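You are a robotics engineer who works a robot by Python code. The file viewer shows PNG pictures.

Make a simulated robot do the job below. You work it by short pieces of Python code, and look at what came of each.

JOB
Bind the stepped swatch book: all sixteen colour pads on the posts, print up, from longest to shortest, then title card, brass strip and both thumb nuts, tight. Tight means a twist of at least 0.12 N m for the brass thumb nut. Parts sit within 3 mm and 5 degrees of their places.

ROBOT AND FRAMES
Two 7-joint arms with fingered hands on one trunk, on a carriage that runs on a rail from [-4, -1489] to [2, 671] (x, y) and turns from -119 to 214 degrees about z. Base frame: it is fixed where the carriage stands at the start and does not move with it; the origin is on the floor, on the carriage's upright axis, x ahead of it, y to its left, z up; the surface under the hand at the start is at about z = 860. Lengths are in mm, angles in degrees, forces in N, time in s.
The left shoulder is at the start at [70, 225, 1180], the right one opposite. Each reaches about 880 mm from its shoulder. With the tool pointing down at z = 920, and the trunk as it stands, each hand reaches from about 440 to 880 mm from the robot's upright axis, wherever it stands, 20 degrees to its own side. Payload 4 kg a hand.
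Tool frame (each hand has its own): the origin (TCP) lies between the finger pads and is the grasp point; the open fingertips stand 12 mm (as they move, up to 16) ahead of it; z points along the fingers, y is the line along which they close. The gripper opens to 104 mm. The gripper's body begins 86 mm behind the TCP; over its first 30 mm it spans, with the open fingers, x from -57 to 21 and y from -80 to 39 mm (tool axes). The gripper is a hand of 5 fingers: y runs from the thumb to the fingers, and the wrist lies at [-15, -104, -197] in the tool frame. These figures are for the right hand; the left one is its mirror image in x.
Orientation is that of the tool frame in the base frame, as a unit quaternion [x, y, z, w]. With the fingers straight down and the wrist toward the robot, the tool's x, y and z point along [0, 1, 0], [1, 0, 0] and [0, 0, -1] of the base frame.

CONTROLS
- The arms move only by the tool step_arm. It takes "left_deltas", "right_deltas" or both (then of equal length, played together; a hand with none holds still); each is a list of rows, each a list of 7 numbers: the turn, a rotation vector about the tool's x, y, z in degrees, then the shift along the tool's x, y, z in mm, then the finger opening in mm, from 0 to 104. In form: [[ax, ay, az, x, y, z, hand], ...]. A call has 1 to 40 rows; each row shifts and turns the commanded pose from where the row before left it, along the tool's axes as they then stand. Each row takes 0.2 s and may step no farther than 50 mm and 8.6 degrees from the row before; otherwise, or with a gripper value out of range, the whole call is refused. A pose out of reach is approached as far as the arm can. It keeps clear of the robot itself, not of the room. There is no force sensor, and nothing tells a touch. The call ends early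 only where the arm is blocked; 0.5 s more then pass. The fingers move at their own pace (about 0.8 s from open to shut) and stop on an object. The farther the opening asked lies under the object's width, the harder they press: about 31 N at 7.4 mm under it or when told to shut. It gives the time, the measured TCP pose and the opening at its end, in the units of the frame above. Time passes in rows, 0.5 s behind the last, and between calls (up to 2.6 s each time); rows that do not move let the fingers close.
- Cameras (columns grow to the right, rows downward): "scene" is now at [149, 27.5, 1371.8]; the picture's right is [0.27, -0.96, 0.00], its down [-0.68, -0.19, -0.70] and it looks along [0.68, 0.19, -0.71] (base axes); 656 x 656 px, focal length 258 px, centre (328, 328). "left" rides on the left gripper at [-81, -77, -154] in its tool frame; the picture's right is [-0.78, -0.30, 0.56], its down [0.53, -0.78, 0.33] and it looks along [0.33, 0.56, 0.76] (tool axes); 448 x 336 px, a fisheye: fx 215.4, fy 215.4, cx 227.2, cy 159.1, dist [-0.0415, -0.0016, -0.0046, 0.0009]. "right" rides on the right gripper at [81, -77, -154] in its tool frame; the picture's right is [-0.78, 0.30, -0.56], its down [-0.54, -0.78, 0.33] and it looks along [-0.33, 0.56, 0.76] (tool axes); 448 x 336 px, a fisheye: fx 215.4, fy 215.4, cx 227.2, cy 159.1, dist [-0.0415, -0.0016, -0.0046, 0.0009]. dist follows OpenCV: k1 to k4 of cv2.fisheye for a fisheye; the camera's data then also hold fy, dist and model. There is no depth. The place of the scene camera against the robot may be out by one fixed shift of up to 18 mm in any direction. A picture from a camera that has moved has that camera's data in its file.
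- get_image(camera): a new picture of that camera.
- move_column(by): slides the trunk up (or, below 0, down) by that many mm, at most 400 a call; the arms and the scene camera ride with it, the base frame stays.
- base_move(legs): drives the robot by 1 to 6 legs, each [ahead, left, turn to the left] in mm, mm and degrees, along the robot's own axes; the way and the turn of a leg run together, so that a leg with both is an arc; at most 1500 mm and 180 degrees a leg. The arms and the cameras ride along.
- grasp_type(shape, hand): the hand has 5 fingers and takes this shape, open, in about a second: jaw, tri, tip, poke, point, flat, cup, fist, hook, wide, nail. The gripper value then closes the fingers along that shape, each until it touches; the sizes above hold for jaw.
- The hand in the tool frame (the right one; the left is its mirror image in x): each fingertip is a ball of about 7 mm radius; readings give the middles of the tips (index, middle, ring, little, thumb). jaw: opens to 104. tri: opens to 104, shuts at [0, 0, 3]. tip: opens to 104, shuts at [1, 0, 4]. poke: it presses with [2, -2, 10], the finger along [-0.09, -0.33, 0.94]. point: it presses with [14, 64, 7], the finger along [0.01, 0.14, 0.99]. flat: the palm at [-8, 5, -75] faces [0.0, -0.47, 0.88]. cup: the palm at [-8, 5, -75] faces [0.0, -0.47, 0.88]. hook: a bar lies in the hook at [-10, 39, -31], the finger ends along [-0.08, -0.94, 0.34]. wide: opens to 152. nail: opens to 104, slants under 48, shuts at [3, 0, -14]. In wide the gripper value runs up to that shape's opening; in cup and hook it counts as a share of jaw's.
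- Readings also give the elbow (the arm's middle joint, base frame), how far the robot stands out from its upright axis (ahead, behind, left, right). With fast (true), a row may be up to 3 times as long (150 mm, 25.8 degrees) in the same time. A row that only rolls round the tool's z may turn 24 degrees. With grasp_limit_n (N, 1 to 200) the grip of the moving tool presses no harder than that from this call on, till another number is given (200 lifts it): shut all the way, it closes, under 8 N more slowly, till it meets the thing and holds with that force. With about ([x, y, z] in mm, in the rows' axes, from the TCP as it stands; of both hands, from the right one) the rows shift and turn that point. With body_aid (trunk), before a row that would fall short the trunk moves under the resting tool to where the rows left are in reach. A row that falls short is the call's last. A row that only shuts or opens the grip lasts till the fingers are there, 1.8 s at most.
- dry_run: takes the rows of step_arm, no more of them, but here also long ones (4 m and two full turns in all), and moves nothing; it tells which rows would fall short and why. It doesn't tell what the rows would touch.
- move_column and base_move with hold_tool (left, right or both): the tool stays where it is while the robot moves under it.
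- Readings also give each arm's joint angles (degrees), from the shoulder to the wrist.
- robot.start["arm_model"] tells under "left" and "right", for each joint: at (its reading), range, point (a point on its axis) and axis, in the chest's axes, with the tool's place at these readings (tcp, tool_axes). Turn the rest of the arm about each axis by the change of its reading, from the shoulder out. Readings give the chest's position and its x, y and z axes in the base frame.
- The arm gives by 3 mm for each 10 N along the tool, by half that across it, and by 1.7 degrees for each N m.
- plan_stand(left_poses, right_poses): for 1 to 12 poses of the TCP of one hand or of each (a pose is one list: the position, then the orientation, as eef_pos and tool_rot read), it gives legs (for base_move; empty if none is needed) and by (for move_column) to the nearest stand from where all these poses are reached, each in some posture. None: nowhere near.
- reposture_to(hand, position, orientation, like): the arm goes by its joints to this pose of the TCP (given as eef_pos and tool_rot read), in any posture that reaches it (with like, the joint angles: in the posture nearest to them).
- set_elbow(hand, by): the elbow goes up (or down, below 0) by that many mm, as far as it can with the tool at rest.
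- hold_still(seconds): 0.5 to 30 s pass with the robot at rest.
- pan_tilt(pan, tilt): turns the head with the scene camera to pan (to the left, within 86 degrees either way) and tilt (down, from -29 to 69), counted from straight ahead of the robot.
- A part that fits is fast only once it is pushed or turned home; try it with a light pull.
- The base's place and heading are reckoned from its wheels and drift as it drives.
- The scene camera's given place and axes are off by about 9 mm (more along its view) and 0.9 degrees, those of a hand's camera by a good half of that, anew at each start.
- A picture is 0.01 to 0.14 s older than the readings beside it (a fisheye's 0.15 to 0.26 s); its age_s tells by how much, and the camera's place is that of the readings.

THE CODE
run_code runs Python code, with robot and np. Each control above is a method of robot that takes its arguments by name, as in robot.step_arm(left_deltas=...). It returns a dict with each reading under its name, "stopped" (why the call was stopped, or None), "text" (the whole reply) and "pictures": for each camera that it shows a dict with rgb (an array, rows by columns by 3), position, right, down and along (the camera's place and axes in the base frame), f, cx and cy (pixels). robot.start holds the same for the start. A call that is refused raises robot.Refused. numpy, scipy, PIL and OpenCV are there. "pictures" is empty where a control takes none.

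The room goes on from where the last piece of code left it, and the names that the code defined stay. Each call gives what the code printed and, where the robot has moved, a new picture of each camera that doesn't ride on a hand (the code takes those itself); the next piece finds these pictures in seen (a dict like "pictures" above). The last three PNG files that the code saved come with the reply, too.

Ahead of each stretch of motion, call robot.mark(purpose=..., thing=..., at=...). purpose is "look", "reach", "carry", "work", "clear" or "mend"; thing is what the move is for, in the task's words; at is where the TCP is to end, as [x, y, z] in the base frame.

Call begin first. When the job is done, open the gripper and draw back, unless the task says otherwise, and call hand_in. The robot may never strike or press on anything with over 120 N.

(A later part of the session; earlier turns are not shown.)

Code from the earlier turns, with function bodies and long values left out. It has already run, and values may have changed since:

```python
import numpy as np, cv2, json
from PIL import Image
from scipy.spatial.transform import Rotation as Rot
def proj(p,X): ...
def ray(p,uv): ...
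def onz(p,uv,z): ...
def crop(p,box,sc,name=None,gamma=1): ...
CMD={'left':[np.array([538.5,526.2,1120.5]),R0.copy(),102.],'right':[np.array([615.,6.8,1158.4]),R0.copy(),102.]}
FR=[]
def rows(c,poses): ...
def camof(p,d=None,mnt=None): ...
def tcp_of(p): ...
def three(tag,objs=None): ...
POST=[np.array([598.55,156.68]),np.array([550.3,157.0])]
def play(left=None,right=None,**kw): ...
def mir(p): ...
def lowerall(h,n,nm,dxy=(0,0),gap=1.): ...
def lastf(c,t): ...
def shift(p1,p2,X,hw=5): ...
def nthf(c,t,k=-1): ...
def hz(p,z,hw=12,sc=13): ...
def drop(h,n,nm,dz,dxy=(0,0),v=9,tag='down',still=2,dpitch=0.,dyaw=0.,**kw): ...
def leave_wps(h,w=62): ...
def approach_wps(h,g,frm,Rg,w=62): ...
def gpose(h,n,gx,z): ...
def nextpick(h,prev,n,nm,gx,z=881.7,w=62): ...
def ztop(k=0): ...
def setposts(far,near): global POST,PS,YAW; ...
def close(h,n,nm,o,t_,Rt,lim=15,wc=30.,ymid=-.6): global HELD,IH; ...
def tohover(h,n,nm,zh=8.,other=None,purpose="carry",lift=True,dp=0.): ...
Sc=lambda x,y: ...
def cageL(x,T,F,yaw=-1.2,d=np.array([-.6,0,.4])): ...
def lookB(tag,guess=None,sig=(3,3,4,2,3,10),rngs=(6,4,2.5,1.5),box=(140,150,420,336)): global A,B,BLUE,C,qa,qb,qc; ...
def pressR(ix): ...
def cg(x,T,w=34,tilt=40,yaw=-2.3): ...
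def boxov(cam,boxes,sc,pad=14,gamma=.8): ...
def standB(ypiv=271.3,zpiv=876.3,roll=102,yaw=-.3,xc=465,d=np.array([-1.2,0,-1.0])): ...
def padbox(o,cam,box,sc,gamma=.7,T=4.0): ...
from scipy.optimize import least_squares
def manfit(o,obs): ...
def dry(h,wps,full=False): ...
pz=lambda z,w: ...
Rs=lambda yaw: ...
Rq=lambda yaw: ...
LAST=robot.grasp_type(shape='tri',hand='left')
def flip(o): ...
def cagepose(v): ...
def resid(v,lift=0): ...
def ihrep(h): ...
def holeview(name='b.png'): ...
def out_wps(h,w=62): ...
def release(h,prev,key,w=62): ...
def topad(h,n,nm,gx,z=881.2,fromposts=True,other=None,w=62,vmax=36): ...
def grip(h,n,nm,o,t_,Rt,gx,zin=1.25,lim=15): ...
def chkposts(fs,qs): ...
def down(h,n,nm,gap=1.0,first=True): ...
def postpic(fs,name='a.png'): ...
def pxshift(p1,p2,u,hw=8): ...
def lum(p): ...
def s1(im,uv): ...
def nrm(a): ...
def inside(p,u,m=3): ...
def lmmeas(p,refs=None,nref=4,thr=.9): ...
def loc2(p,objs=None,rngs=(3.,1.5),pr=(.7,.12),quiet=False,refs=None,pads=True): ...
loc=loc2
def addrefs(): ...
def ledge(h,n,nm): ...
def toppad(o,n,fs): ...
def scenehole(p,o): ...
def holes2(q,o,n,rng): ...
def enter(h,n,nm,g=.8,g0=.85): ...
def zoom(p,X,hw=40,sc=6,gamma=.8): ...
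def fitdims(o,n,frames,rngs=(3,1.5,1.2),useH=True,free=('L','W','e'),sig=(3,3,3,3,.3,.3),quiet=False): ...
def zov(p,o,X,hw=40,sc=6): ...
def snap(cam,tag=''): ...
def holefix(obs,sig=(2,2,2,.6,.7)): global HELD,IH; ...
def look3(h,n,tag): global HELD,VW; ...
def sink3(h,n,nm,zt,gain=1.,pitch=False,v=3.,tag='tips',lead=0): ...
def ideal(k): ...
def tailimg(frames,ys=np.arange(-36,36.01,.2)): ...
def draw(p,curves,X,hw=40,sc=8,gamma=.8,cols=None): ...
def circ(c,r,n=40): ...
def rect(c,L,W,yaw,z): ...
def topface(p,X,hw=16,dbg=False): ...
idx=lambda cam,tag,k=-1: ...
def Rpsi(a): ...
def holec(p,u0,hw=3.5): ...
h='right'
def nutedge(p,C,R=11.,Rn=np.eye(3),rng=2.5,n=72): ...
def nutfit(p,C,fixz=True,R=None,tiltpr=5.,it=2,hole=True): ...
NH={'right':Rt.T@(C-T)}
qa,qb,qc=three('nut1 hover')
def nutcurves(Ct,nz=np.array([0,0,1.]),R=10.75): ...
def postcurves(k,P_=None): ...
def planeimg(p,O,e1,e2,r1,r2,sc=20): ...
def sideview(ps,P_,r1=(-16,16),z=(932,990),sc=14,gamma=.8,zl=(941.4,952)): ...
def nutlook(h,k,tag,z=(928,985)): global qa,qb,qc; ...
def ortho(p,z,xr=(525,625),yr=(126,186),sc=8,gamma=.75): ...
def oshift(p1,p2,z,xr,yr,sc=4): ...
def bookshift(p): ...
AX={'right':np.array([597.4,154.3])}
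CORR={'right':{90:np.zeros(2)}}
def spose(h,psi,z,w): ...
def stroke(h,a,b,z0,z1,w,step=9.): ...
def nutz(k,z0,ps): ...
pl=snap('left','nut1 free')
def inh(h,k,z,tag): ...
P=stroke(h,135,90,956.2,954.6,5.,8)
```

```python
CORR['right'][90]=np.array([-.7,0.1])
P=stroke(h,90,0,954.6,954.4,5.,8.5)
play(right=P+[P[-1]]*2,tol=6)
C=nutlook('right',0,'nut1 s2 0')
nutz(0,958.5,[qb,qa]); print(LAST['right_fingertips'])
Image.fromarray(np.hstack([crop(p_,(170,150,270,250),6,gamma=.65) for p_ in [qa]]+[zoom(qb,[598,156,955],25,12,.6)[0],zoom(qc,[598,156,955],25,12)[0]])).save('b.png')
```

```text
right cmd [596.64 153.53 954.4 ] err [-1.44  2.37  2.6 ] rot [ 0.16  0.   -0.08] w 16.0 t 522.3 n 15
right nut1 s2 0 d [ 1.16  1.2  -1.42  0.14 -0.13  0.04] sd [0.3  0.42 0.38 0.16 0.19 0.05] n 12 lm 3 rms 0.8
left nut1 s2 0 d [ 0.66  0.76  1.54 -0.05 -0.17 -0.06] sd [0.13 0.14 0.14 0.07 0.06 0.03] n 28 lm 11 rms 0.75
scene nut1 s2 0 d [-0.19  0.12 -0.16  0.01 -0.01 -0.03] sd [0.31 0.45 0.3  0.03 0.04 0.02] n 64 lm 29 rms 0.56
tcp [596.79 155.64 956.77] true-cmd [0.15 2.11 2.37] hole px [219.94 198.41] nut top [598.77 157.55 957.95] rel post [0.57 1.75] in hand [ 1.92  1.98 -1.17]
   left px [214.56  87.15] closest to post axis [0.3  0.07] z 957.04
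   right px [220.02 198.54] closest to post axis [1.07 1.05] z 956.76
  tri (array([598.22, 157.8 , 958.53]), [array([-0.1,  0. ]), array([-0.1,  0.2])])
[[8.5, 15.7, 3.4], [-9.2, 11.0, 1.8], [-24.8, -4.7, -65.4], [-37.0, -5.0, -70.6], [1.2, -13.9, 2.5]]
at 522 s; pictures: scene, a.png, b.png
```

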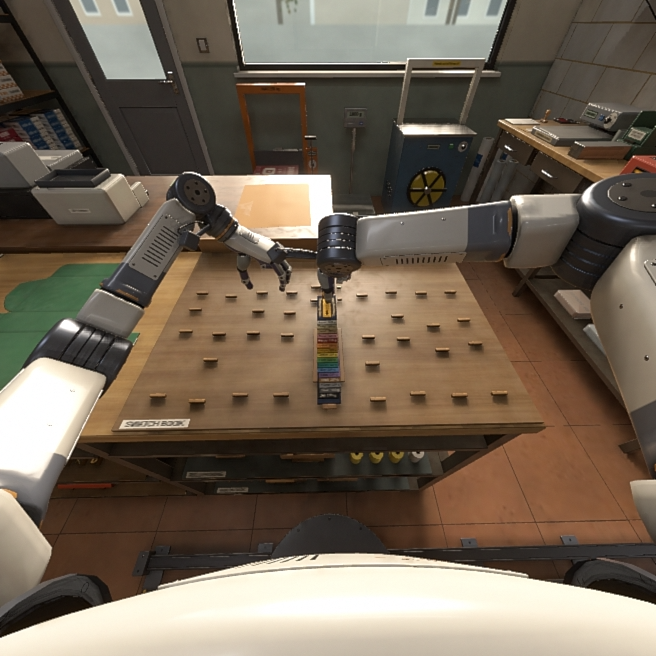

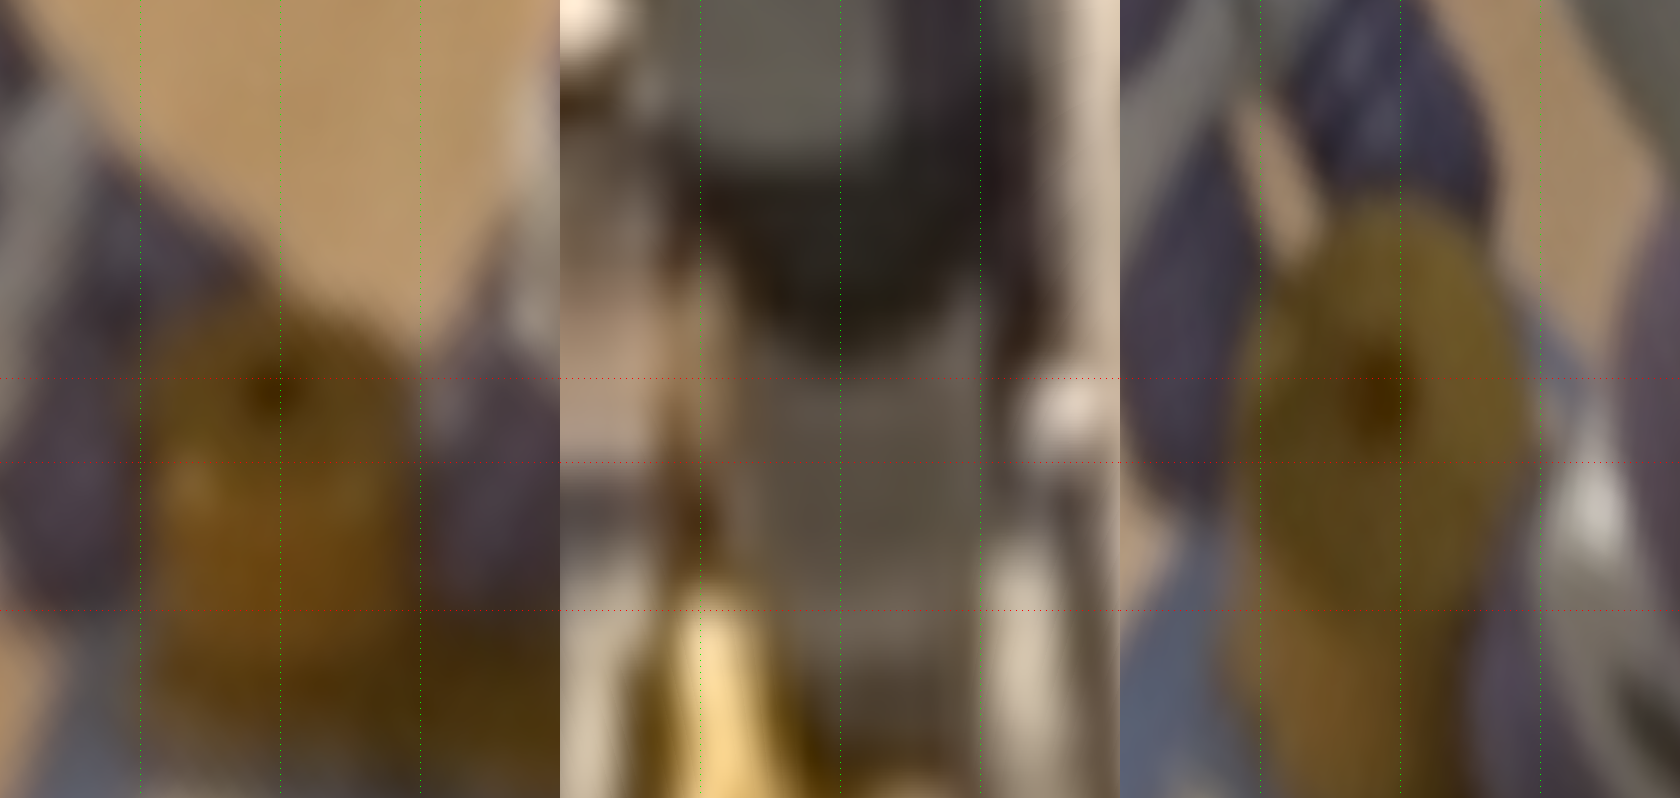

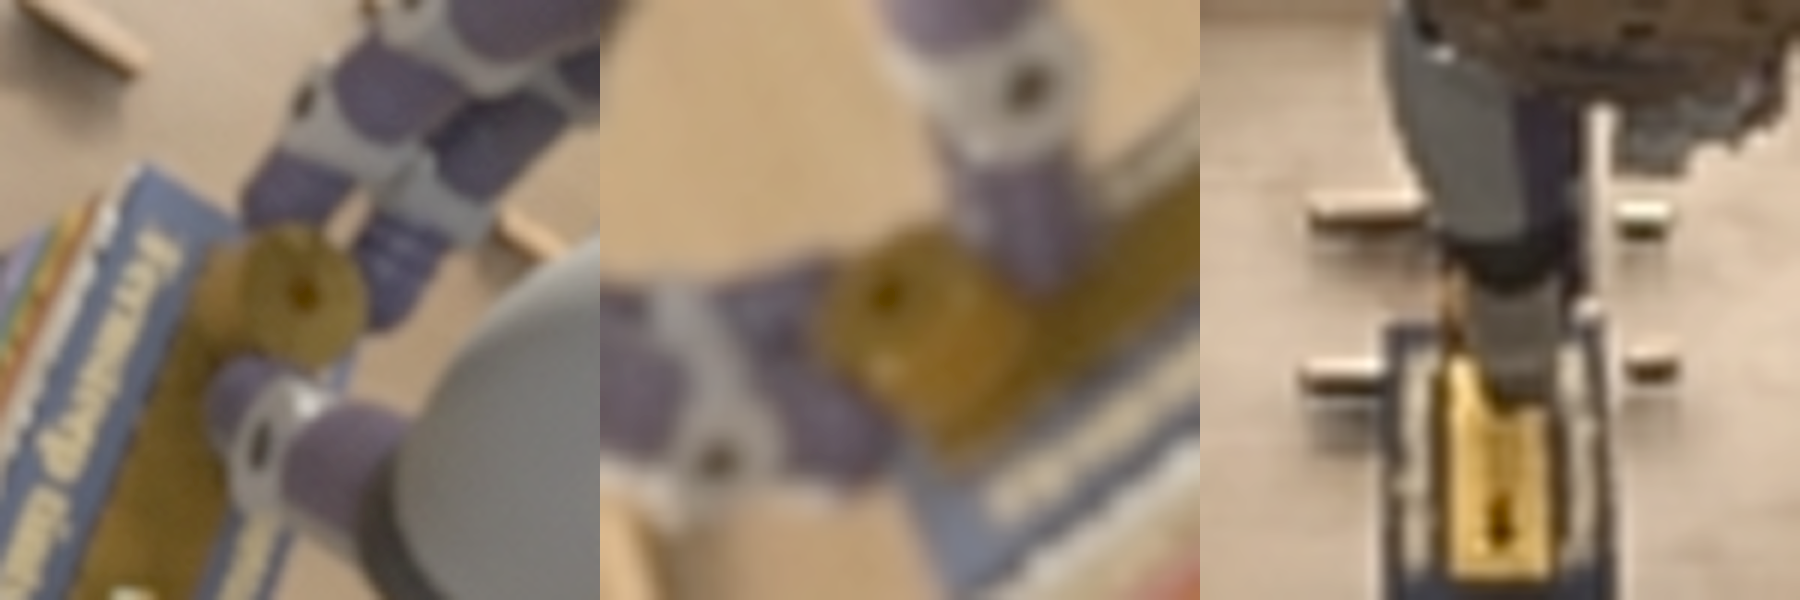

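```python
s0=FR[idx('scene','nut1 t0 low')]; s1_=qc; l0=FR[idx('left','nut1 t0 low')]
def ortho2(p,z,xr,yr,sc=4,gamma=.8):
    im,a,b=planeimg(p,[0,0,z],[0,-1,0],[1,0,0],(-yr[1],-yr[0]),xr,sc); im=(255*(np.clip(im,0,255)/255)**gamma).astype(np.uint8).copy()
    for y in range(130,190,10): im[::5,int((yr[1]-y)*sc)]=(0,255,0)
    return im
Image.fromarray(np.hstack([ortho2(p,872,(345,700),(110,200),4) for p in (s0,s1_)])).save('a.png')
Image.fromarray(np.hstack([crop(p,(200,25,380,150),5) for p in (l0,qb)])).save('b.png')
for nm_,z,xr,yr in (('card',939,(530,570),(128,186)),('mid',912,(440,480),(128,186)),('tail',878,(362,400),(128,186))):
    print(nm_,oshift(s0,s1_,z,xr,yr,2),oshift(l0,qb,z,xr,yr,2))
```

```text
card (array([-0.47,  2.03]), np.float32(0.19893406)) (array([-0.57,  1.89]), np.float32(0.24014442))
mid (array([-0.24,  0.04]), np.float32(0.2845943)) (array([-0.79,  0.67]), np.float32(0.11275441))
tail (array([-0.17,  0.1 ]), np.float32(0.35254115)) (array([-0.73, -0.04]), np.float32(0.11249581))
at 522 s; pictures: a.png, b.png
```

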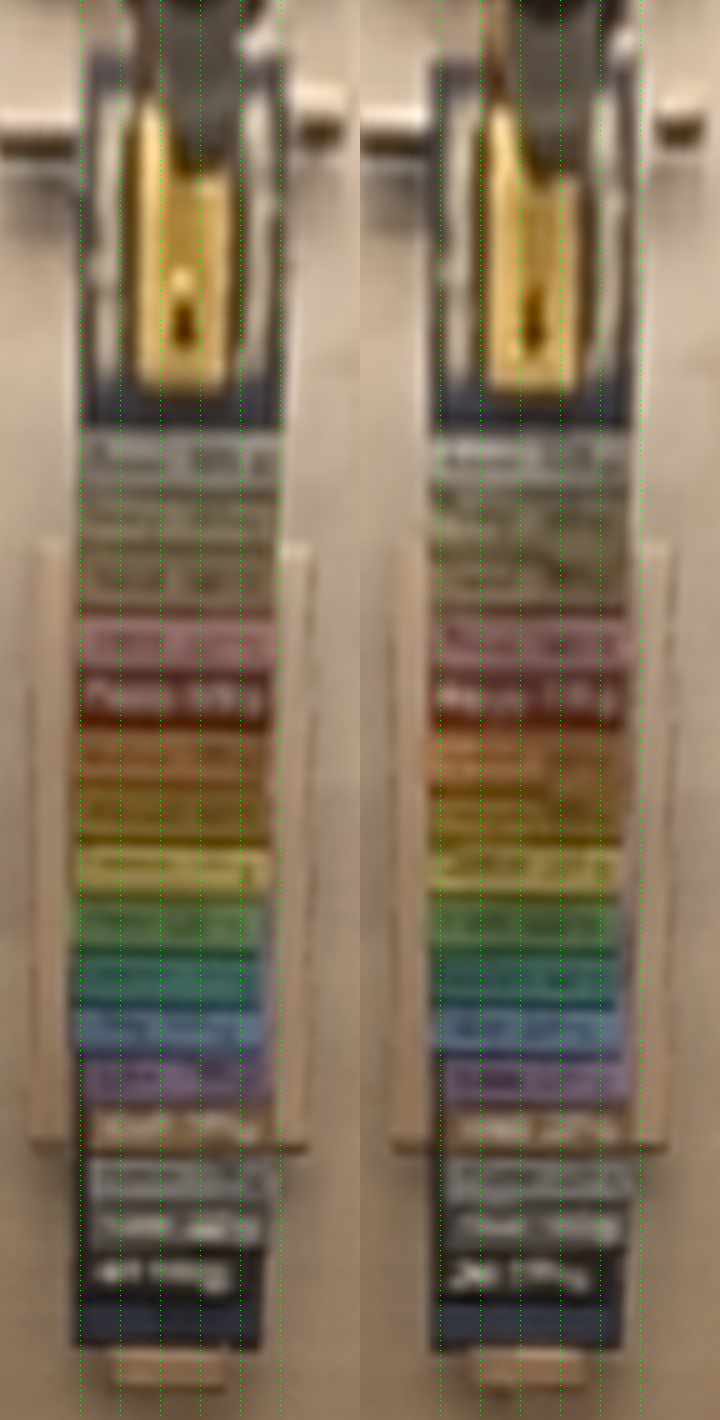

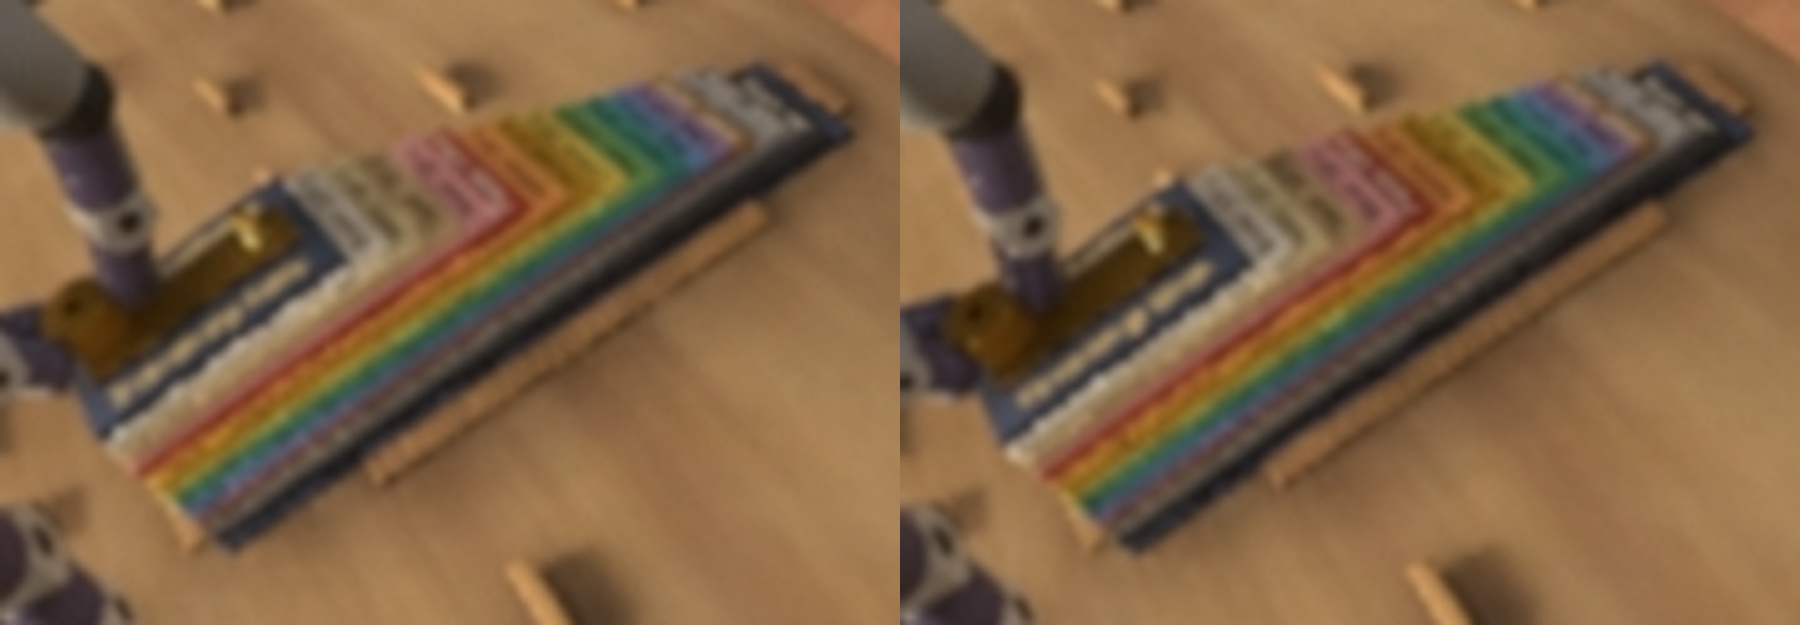

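```python
def relpose(p1,p2):
    """camera motion p1->p2 from table features; returns TCP shift (mm) and turn (deg), base axes"""
    q=camof(p1); g1=cv2.cvtColor(p1['rgb'],cv2.COLOR_RGB2GRAY).astype(np.float32); g2=cv2.cvtColor(p2['rgb'],cv2.COLOR_RGB2GRAY).astype(np.float32)
    g2=g2*np.median(g1)/np.median(g2); f8=lambda g:np.clip(g,0,255).astype(np.uint8)
    yy,xx=np.mgrid[:336,:448]; U=np.stack([xx,yy],-1).reshape(-1,2).astype(float); d=ray(q,U); Xw=onz(q,U,872.)
    m=(d[:,2]<-.25)&(Xw[:,0]>300)&(Xw[:,0]<880)&(Xw[:,1]>-260)&(Xw[:,1]<480)&(np.hypot(U[:,0]-227,U[:,1]-159)<215)
    for z in(872,900,930,960):
        Xz=onz(q,U,float(z)); m&=~((Xz[:,0]>345)&(Xz[:,0]<630)&(abs(Xz[:,1]-157)<42))
    hand=(U[:,0]>185)&(U[:,1]>105) if p1['cam']=='right' else (U[:,0]<265)&(U[:,1]>105)
    m=(m&~hand).reshape(336,448).astype(np.uint8)
    pts=cv2.goodFeaturesToTrack(f8(cv2.GaussianBlur(g1,(0,0),1)),80,.04,6,mask=m)
    n2,st,er=cv2.calcOpticalFlowPyrLK(f8(g1),f8(g2),pts,None,winSize=(15,15),maxLevel=2,criteria=(3,40,.003))
    u1=pts[st[:,0]==1,0].astype(float); u2=n2[st[:,0]==1,0].astype(float); Xw=onz(q,u1,873.); T,_=tcp_of(p1)
    def f(x):
        Rd=Rot.from_rotvec(np.radians(x[3:])).as_matrix(); return np.r_[((proj(q,(Xw-T-x[:3])@Rd+T)-u2)/.1).ravel(),x[3:5]/.3]
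    o=least_squares(f,np.zeros(6),loss='cauchy'); sd=np.sqrt(np.diag(np.linalg.inv(o.jac.T@o.jac)))
    return o.x,sd[5],len(u1),np.median(np.abs(o.fun))*.1
g=qa
play(right=[spose(h,0,954.4,32)]*2,tol=6)
qa,qb,qc=three('nut1 s2 free'); print('spring back',relpose(g,qa)); nutz(0,958.5,[qb,qa])
for nm_,z,xr,yr in (('card',939,(530,570),(128,186)),('mid',912,(440,480),(128,186)),('tail',878,(362,400),(128,186))):
    print(nm_,oshift(s0,qc,z,xr,yr,2),oshift(l0,qb,z,xr,yr,2))
out=[sideview([p],POST[0],r1=(-20,20),z=(928,975),sc=14,zl=(941.4,952,958.7))[0] for p in (pl,qb,qa)]
Image.fromarray(np.hstack(out)).save('a.png')
```

```text
right cmd [596.64 153.53 954.4 ] err [-0.24  2.07  2.4 ] rot [-0.16  0.    0.  ] w 34.5 t 523.8 n 2
right nut1 s2 free d [ 1.76  0.32  0.36  0.08 -0.09  0.01] sd [0.29 0.41 0.37 0.16 0.19 0.05] n 12 lm 3 rms 0.72
left nut1 s2 free d [ 0.91  0.3   1.48  0.14 -0.08 -0.04] sd [0.15 0.17 0.15 0.09 0.07 0.03] n 26 lm 10 rms 0.6
scene nut1 s2 free d [-0.05  0.2   0.09 -0.    0.03 -0.05] sd [0.38 0.52 0.35 0.04 0.04 0.02] n 42 lm 18 rms 0.5
spring back (array([ 1.78,  0.35, -2.  , -0.16,  0.1 ,  0.13]), np.float64(0.03389409740020983), 38, np.float64(0.09161346228405165))
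   left px [214.54  86.07] closest to post axis [-0.01 -0.  ] z 957.58
   right px [221.94 200.63] closest to post axis [0.44 0.41] z 957.79
  tri (array([598.21, 156.52, 958.22]), [array([-0.2,  0. ]), array([-0.2,  0.2])])
card (array([-0.9 ,  0.38]), np.float32(0.29811972)) (array([-0.98,  1.15]), np.float32(0.3626254))
mid (array([-0.77, -0.43]), np.float32(0.3494799)) (array([-0.32,  0.87]), np.float32(0.13152725))
tail (array([-0.82,  0.03]), np.float32(0.41909203)) (array([-0.34,  0.14]), np.float32(0.11483053))
at 524 s; pictures: scene, a.png
```

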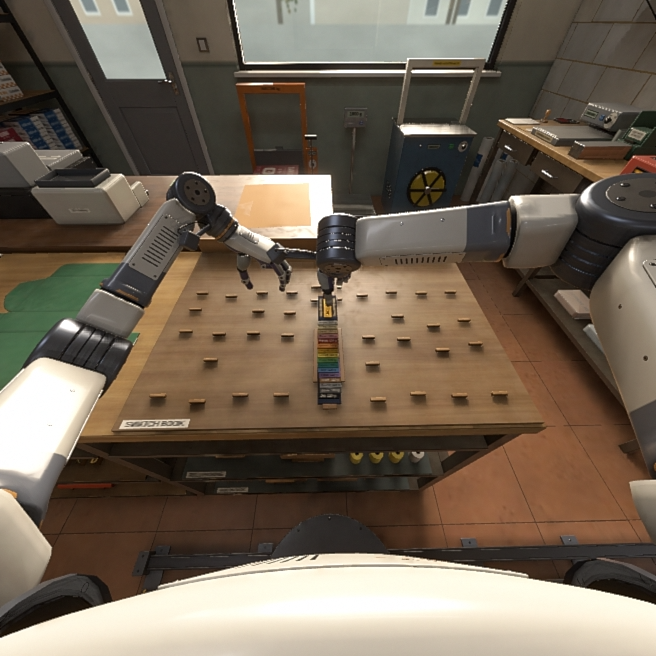

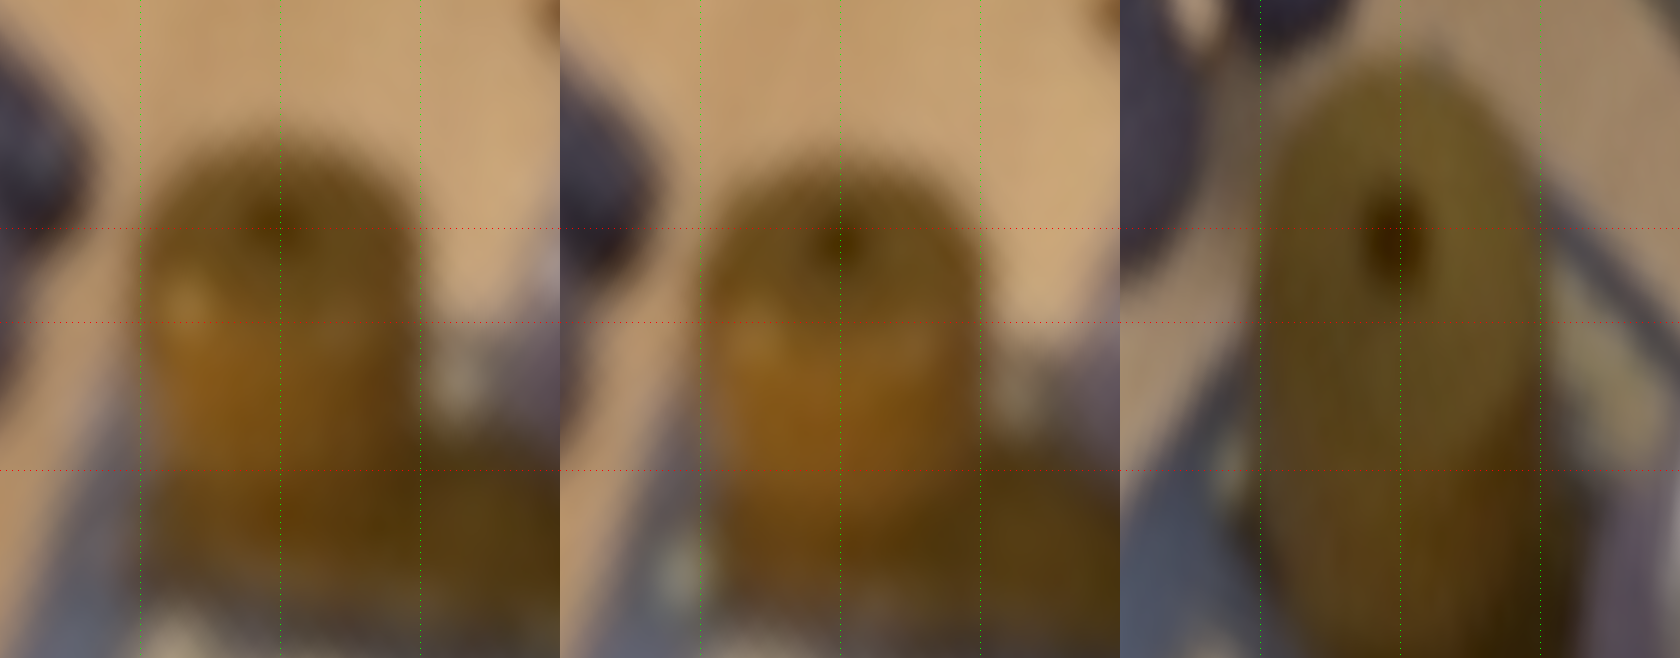

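```python
AX['right']=np.array([597.4,154.7]); CORR['right']={135:np.array([2.4,2.6]),120:np.array([1.0,1.3]),90:np.array([-.6,.1]),45:np.array([0,-.5]),0:np.array([.1,-.5])}
BK=[('card',939,(530,570),(128,186)),('mid',912,(440,480),(128,186)),('tail',878,(362,400),(128,186))]
def turn(h,k,a,b,zg,zp,N,tag,wo=32,znut=958.):
    global qa,qb,qc,g
    z0=CMD[h][0][2]
    P=stroke(h,b,a,z0,zg,wo,15); play(**{h:P+[P[-1]]},tol=6,quiet=True); inh(h,k,znut,tag+' open')
    play(**{h:[spose(h,a,zg,5.)]},grasp_limit_n=N,tol=6,quiet=True)
    P=stroke(h,a,b,zg,zp,5.,9); P=[[np.r_[p_[0][:2],zp+(zg-zp)*max(0,1-(i+1)/3)],p_[1],p_[2]] for i,p_ in enumerate(P)]
    play(**{h:P+[P[-1]]*2},tol=6); print(LAST[h+'_fingertips'])
    ga,gb,gc=[snap(c,tag+' end') for c in('right','left','scene')]
    for p in(ga,gb,gc): loc(p,pr=(1.,.2),quiet=True)
    g=(ga,gb,gc); own,oth=(ga,gb) if h=='right' else (gb,ga)
    print('gripped:'); nutz(k,znut,[oth,own]); print('  book',[(n_,oshift(s0,gc,z,xr,yr,2)[0].round(1)) for n_,z,xr,yr in BK])
    return own
def letgo(h,k,b,tag,wo=32,znut=958.):
    global qa,qb,qc
    play(**{h:[[CMD[h][0],CMD[h][1],float(wo)]]*2},tol=6,quiet=True)
    qa,qb,qc=[snap(c,tag+' free') for c in('right','left','scene')]
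    for p in(qa,qb,qc): loc(p,pr=(1.,.2),quiet=True)
    own,oth=(qa,qb) if h=='right' else (qb,qa); print('free: spring back',relpose(g[0 if h=='right' else 1],own)); nutz(k,znut,[oth,own])
    print('  book',[(n_,oshift(s0,qc,z,xr,yr,2)[0].round(1)) for n_,z,xr,yr in BK])
    Image.fromarray(np.hstack([sideview([p],POST[k],r1=(-20,20),z=(928,975),sc=12,zl=(941.4,952,958.7))[0] for p in (g[1 if h=='right' else 0],oth,g[0 if h=='right' else 1],own)])).save('a.png')
turn('right',0,135,0,956.0,955.0,20,'nut1 s3')
letgo('right',0,0,'nut1 s3')
```

```text
nut1 s3 open hole px [219.39 199.49] in hand [2.07 0.84]
right cmd [596.64 153.83 955.  ] err [-0.34  1.67  1.8 ] rot [ 0.24 -0.24 -0.16] w 13.9 t 532.2 n 20
[[7.5, 14.1, 4.5], [-9.8, 11.2, 1.8], [-24.8, -3.5, -66.2], [-37.2, -6.0, -70.8], [-1.0, -14.4, 1.7]]
gripped:
   left px [214.03  87.23] closest to post axis [1.03 0.23] z 957.1
   right px [220.5  199.81] closest to post axis [0.79 0.77] z 957.91
  tri (array([599.22, 156.3 , 957.32]), [array([-0.,  0.]), array([-0.,  0.])])
  book [('card', array([-0.4,  0.7])), ('mid', array([ 0.5, -0.2])), ('tail', array([-0. , -0.4]))]
free: spring back (array([ 0.7 ,  0.37, -0.41, -0.05, -0.24,  0.16]), np.float64(0.028994333291452606), 37, np.float64(0.08349840201375258))
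   left px [214.15  86.73] closest to post axis [0.91 0.2 ] z 957.29
   right px [220.71 201.26] closest to post axis [0.49 0.47] z 958.09
  tri (array([599.15, 155.78, 957.13]), [array([ 0., -0.]), array([ 0., -0.])])
  book [('card', array([-0.4,  0.8])), ('mid', array([0.4, 0. ])), ('tail', array([ 0.1, -0.2]))]
at 534 s; pictures: scene, a.png
```

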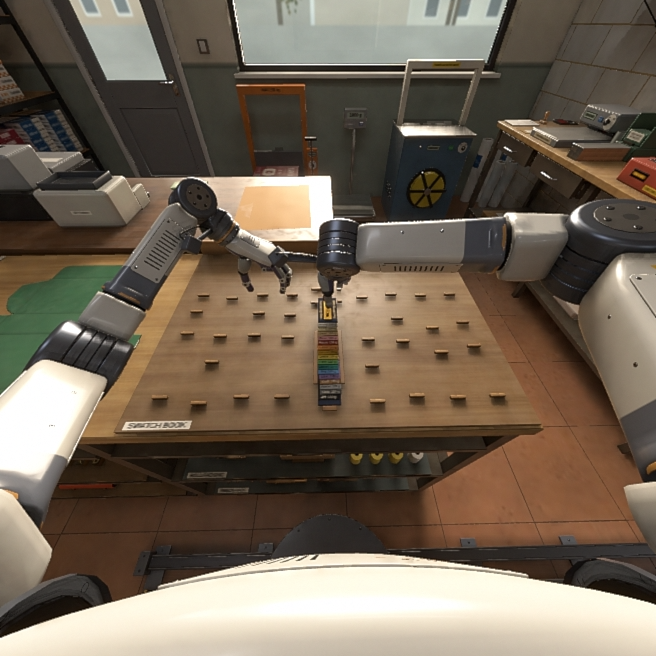

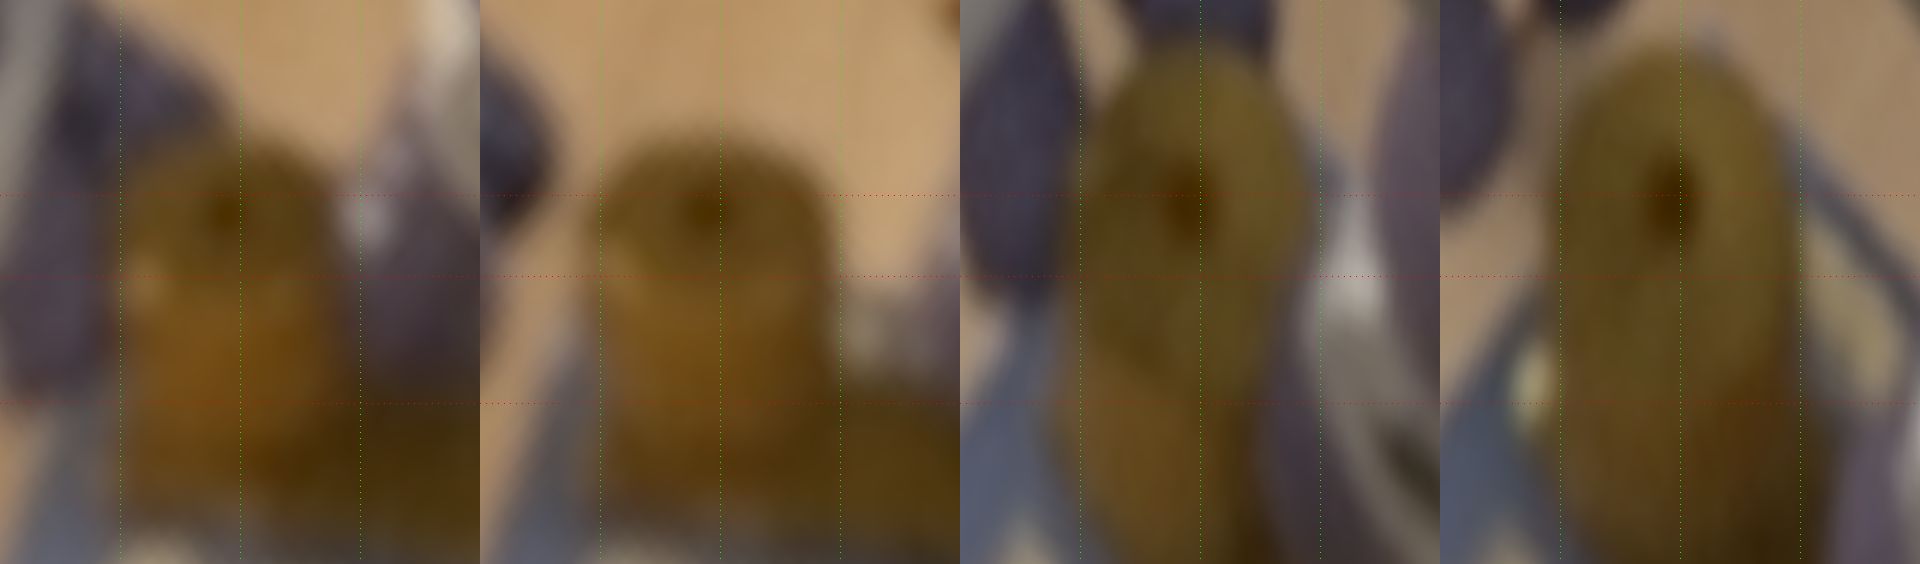

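```python
def nutrel(p0,p1,k=0,z=958.):
    P_=POST[k]; a,e=oshift(p0,p1,z,(P_[0]-12,P_[0]+12),(P_[1]-16,P_[1]+8),3); b,e2=oshift(p0,p1,938.6,(556,606),(166,182),3)
    q=camof(p0); v=np.r_[P_,z]-q['position']; d=a-b; dz=-(d@v[:2])/(v[:2]@v[:2])*v[2]
    return 'nut shift',a.round(2),'card shift',b.round(2),'dz',round(dz,2)
for t in('nut1 s2 free','nut1 s3 free'): print(t,nutrel(pl,FR[idx('left',t)]))
POST0=[p.copy() for p in POST]
AX['right']=np.array([597.6,154.7]); CORR['right'][135]=np.array([2.0,2.2])
turn('right',0,135,0,955.3,954.4,20,'nut1 s4',znut=957)
letgo('right',0,0,'nut1 s4',znut=957); print(nutrel(pl,qb))
```

```text
nut1 s2 free ('nut shift', array([-0.65,  1.98]), 'card shift', array([-1.29,  1.13]), 'dz', np.float64(-0.48))
nut1 s3 free ('nut shift', array([0.37, 2.09]), 'card shift', array([-0.61,  1.08]), 'dz', np.float64(-0.55))
nut1 s4 open hole px [219.99 199.06] in hand [1.68 1.47]
right cmd [596.84 153.83 954.4 ] err [-0.34  0.37  2.5 ] rot [-0.08 -0.24  0.16] w 10.3 t 541.8 n 20
[[9.0, 14.0, 5.2], [-8.7, 8.6, 1.5], [-24.6, -4.1, -66.5], [-36.9, -4.9, -70.9], [0.3, -13.7, 3.4]]
gripped:
   left px [214.29  87.74] closest to post axis [1.31 0.3 ] z 956.42
   right px [219.28 198.87] closest to post axis [1.92 1.88] z 956.66
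  tri (array([599.11, 158.57, 958.32]), [array([-0.1,  0. ]), array([-0.2,  0.2])])
  book [('card', array([0.2, 2. ])), ('mid', array([ 0.2, -0.3])), ('tail', array([ 0.4, -0.9]))]
free: spring back (array([ 1.56,  0.72, -0.82, -0.05, -0.17,  0.18]), np.float64(0.034873590399603846), 37, np.float64(0.12530161550351693))
   left px [214.41  86.97] closest to post axis [0.88 0.19] z 956.71
   right px [220.9 201.6] closest to post axis [0.91 0.84] z 957.56
  tri (array([599.1 , 156.53, 957.2 ]), [array([-0.1,  0. ]), array([-0.1,  0.2])])
  book [('card', array([-0.5,  0.6])), ('mid', array([ 0.2, -0. ])), ('tail', array([-0.1, -0.9]))]
('nut shift', array([0.03, 2.61]), 'card shift', array([-0.71,  1.16]), 'dz', np.float64(-0.88))
at 543 s; pictures: scene, a.png
```

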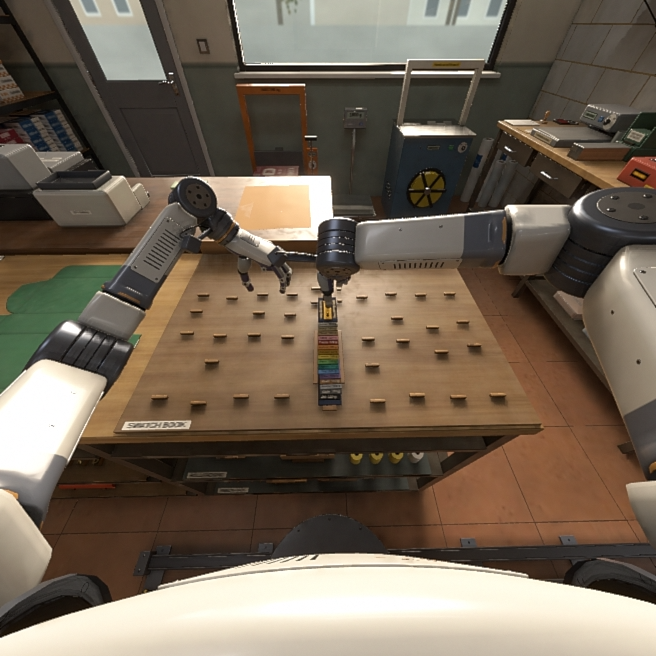

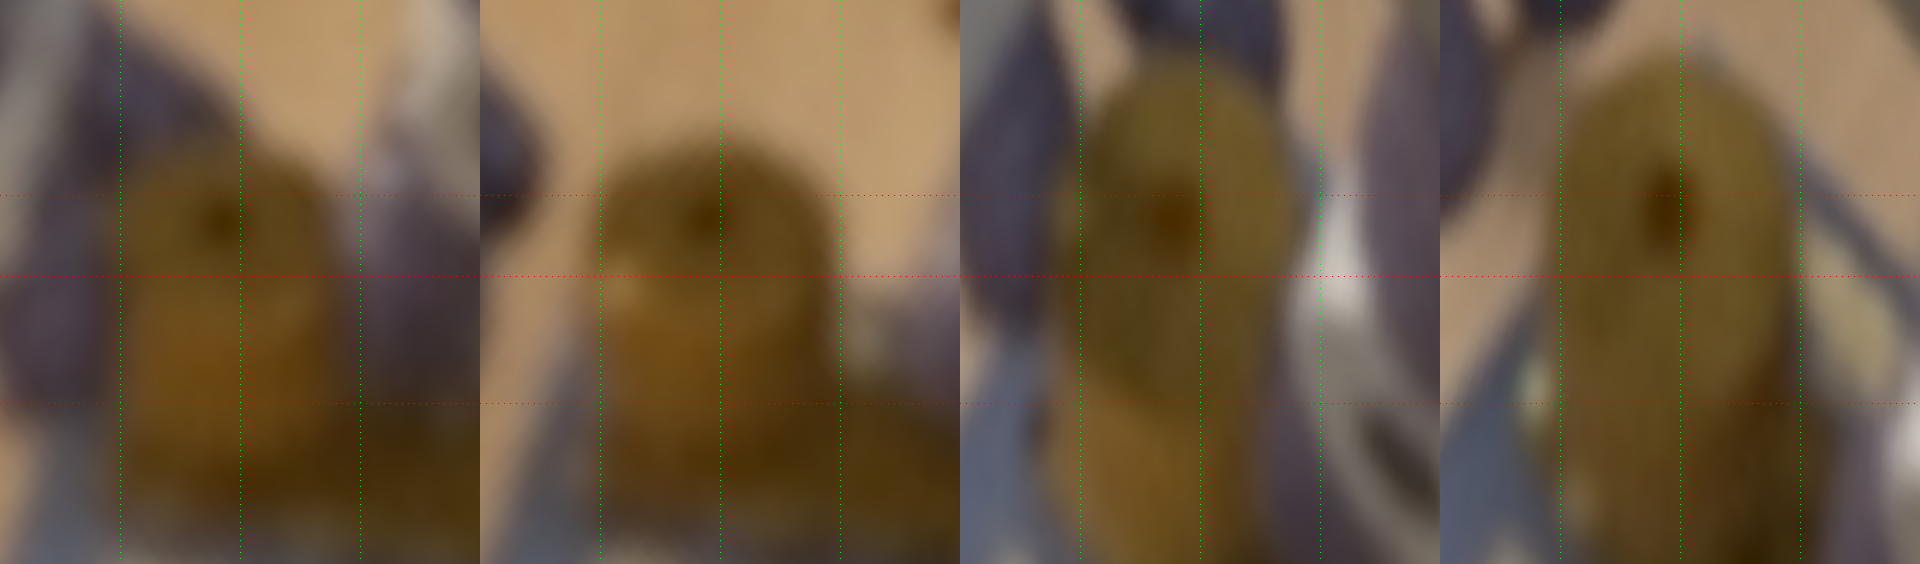

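```python
CORR['right'][135]=np.array([0.6,0.8]); CORR['right'][120]=np.array([0.,0.5])
turn('right',0,135,0,955.2,954.9,20,'nut1 s5',znut=957)
letgo('right',0,0,'nut1 s5',znut=957); print(nutrel(pl,qb))
```

```text
nut1 s5 open hole px [221.89 200.29] in hand [-0.4   1.38]
right cmd [596.84 153.83 954.9 ] err [-0.94  2.77  2.3 ] rot [ 0.24 -0.24  0.49] w 14.6 t 551.6 n 20
[[10.1, 13.9, 2.8], [-9.3, 12.5, 3.3], [-25.1, -4.7, -65.4], [-37.0, -5.8, -69.9], [-0.6, -13.6, 2.0]]
gripped:
   left px [213.77  87.56] closest to post axis [1.45 0.33] z 956.95
   right px [221.96 200.65] closest to post axis [0.77 0.75] z 957.39
  tri (array([599.46, 156.2 , 956.86]), [array([ 0.2, -0. ]), array([ 0.2, -0.2])])
  book [('card', array([-0.1,  0.6])), ('mid', array([0.8, 0. ])), ('tail', array([ 0.3, -0.4]))]
free: spring back (array([ 0.71, -1.2 ,  1.96, -0.47, -0.38, -0.46]), np.float64(0.05273007292220914), 37, np.float64(0.18306013091922324))
   left px [214.32  87.27] closest to post axis [1.19 0.27] z 956.51
   right px [219.59 202.31] closest to post axis [0.8  0.75] z 956.68
  tri (array([599.15, 156.51, 956.73]), [array([ 0.1, -0. ]), array([ 0.1, -0.1])])
  book [('card', array([-0.3,  0.7])), ('mid', array([0.4, 0. ])), ('tail', array([ 0. , -0.4]))]
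('nut shift', array([0.05, 2.57]), 'card shift', array([-0.39,  1.04]), 'dz', np.float64(-0.98))
at 553 s; pictures: scene, a.png
```

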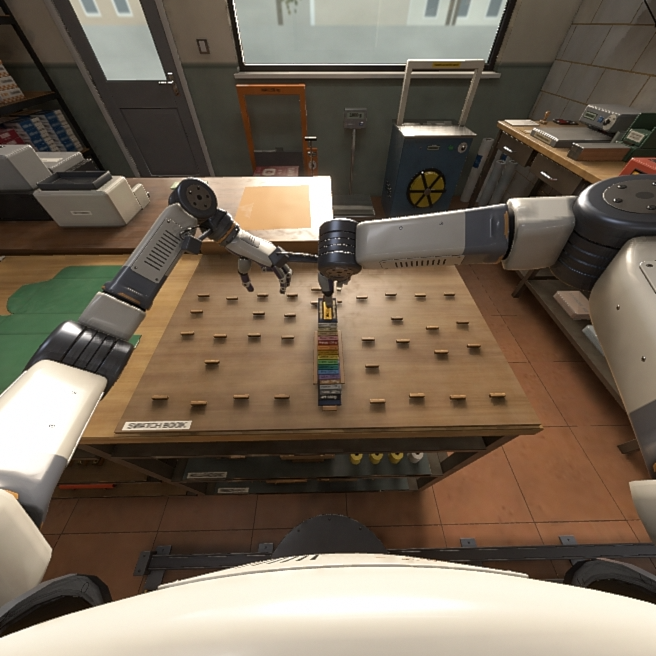

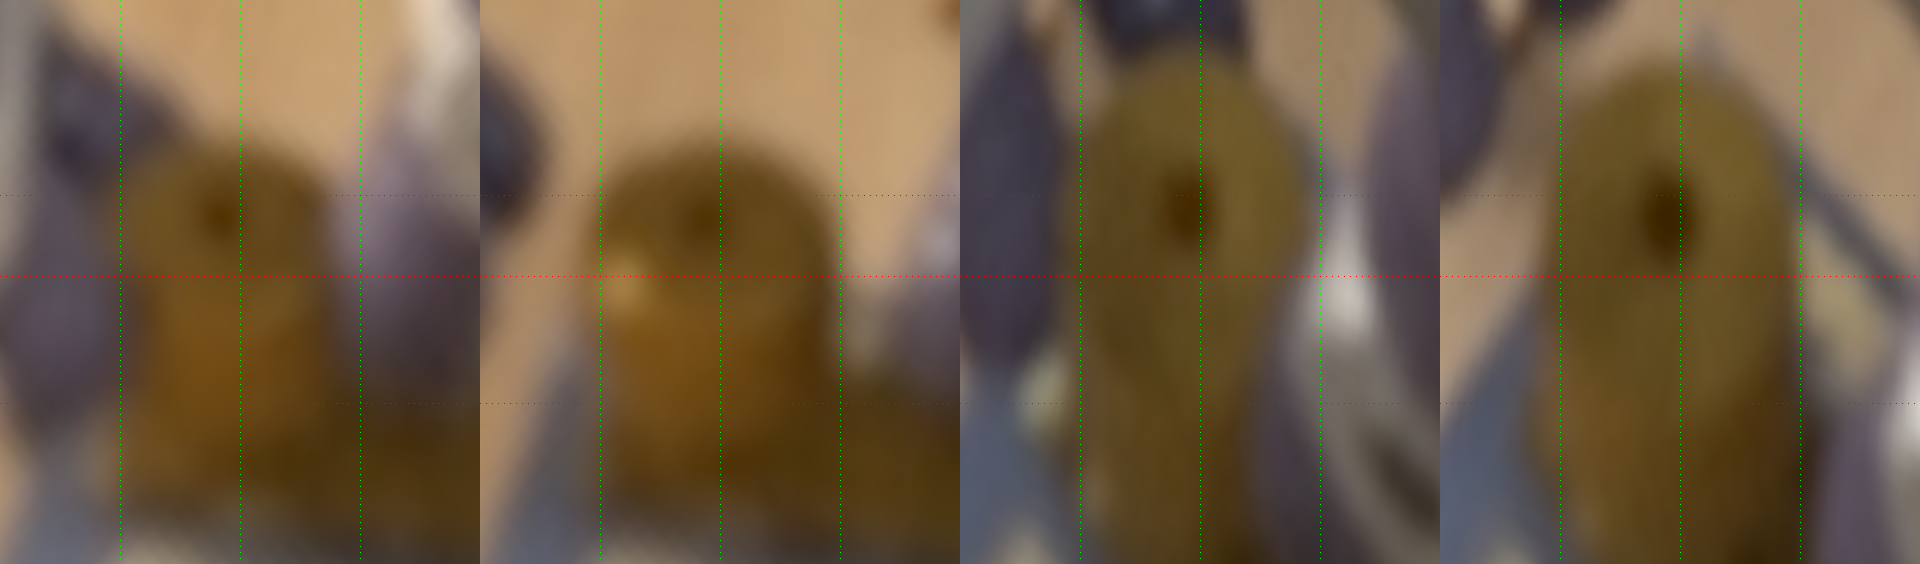

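```python
ref=FR[idx('right','nut1 s3 free')]
tags=['nut1 t0','nut1 t0 low','nut1 s2 0','nut1 s2 free','nut1 s3 end','nut1 s4 end','nut1 s4 free','nut1 s5 end','nut1 s5 free']
for t in tags: print(t,relpose(ref,FR[idx('right',t)]))
tg=['nut1 t0 low','nut1 s2 0','nut1 s3 end','nut1 s4 end','nut1 s5 end']
def gridim(im,st):
    im=im.copy(); im[::st,::4]=(0,255,0); im[::4,::st]=(0,255,0); return im
Image.fromarray(np.hstack([gridim(crop(FR[idx('right',t)],(195,150,258,245),6,gamma=.6),60) for t in tg])).save('a.png')
Image.fromarray(np.hstack([ortho2(FR[idx('scene',t)],872,(345,700),(110,200),4) for t in ('nut1 s3 end','nut1 s4 end','nut1 s5 end','nut1 s5 free')])).save('b.png')
print(LAST['text'])
```

```text
nut1 t0 (array([-2.43, -0.43,  2.54, -0.06, -1.02,  0.05]), np.float64(0.03583723606404109), 38, np.float64(0.1350657873622083))
nut1 t0 low (array([-0.69, -0.61,  0.38, -0.21, -0.08,  0.13]), np.float64(0.0321522869140445), 38, np.float64(0.0686741297064799))
nut1 s2 0 (array([-0.86, -0.24, -0.81,  0.1 ,  0.61,  0.2 ]), np.float64(0.030475876009331396), 38, np.float64(0.13393581638037233))
nut1 s2 free (array([ 0.53,  0.29, -1.66, -0.18,  0.86,  0.22]), np.float64(0.030056107894907143), 38, np.float64(0.17386041768698135))
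nut1 s3 end (array([-0.8 , -0.33,  0.49,  0.01,  0.21, -0.16]), np.float64(0.03182375573637128), 38, np.float64(0.09085965456375789))
nut1 s4 end (array([ 0.06, -0.11, -0.43, -0.11,  0.29,  0.29]), np.float64(0.028883723827347), 38, np.float64(0.06759317759510708))
nut1 s4 free (array([ 1.88,  0.69, -1.3 , -0.17,  0.13,  0.52]), np.float64(0.0419678986442919), 38, np.float64(0.11259547769027733))
nut1 s5 end (array([ 0.56,  0.64, -0.94,  0.27,  0.55,  0.77]), np.float64(0.041131673251843734), 38, np.float64(0.12742617526890143))
nut1 s5 free (array([ 0.93, -0.18,  1.11, -0.33,  0.05,  0.26]), np.float64(0.038743310184055885), 38, np.float64(0.08379174424959501))
clock: 553.1
left_eef_pos: [625.1, 303.2, 964.2]
left_tool_rot: [1.0, -0.003, 0.0, 0.0]
left_width: 61.8
left_shape: tri
left_fingertips: [[-7.4, 38.0, 3.9], [9.1, 37.7, 4.2], [25.3, -6.4, -55.9], [35.8, -7.5, -61.6], [0.1, -38.5, 3.0]]
left_joint angles: [62.9, 25.5, -40.7, 67.6, 84.6, -92.9, -59.2]
left_elbow: [358.1, 518.6, 1060.1]
right_eef_pos: [599.3, 155.3, 956.7]
right_tool_rot: [0.705, 0.709, 0.002, 0.0]
right_width: 32.7
right_shape: tri
right_fingertips: [[9.1, 23.5, 3.7], [-9.2, 23.3, 4.5], [-25.0, -5.9, -57.8], [-37.1, -7.5, -63.7], [0.0, -24.3, 3.4]]
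right_joint angles: [97.8, 18.7, -106.0, 96.0, 57.7, -69.8, 86.8]
right_elbow: [398.1, -157.6, 1227.6]
right joints allow a turn about the tool's z of: [120.0, -150.0]
trunk travel left (down, up): [-684.0, 256.0]
robot x, y, heading: [0.6, 157.6, 0.0]
stands out: [690.0, 228.0, 732.0, 1869.0]
chest position: [1.9, 159.4, 1191.4]
chest axes: [[1.0, -0.0008, 0.0], [0.0008, 1.0, 0.0], [0.0, 0.0, 1.0]]
head pan, tilt: [0.1, 49.9]
at 553 s; pictures: a.png, b.png
```

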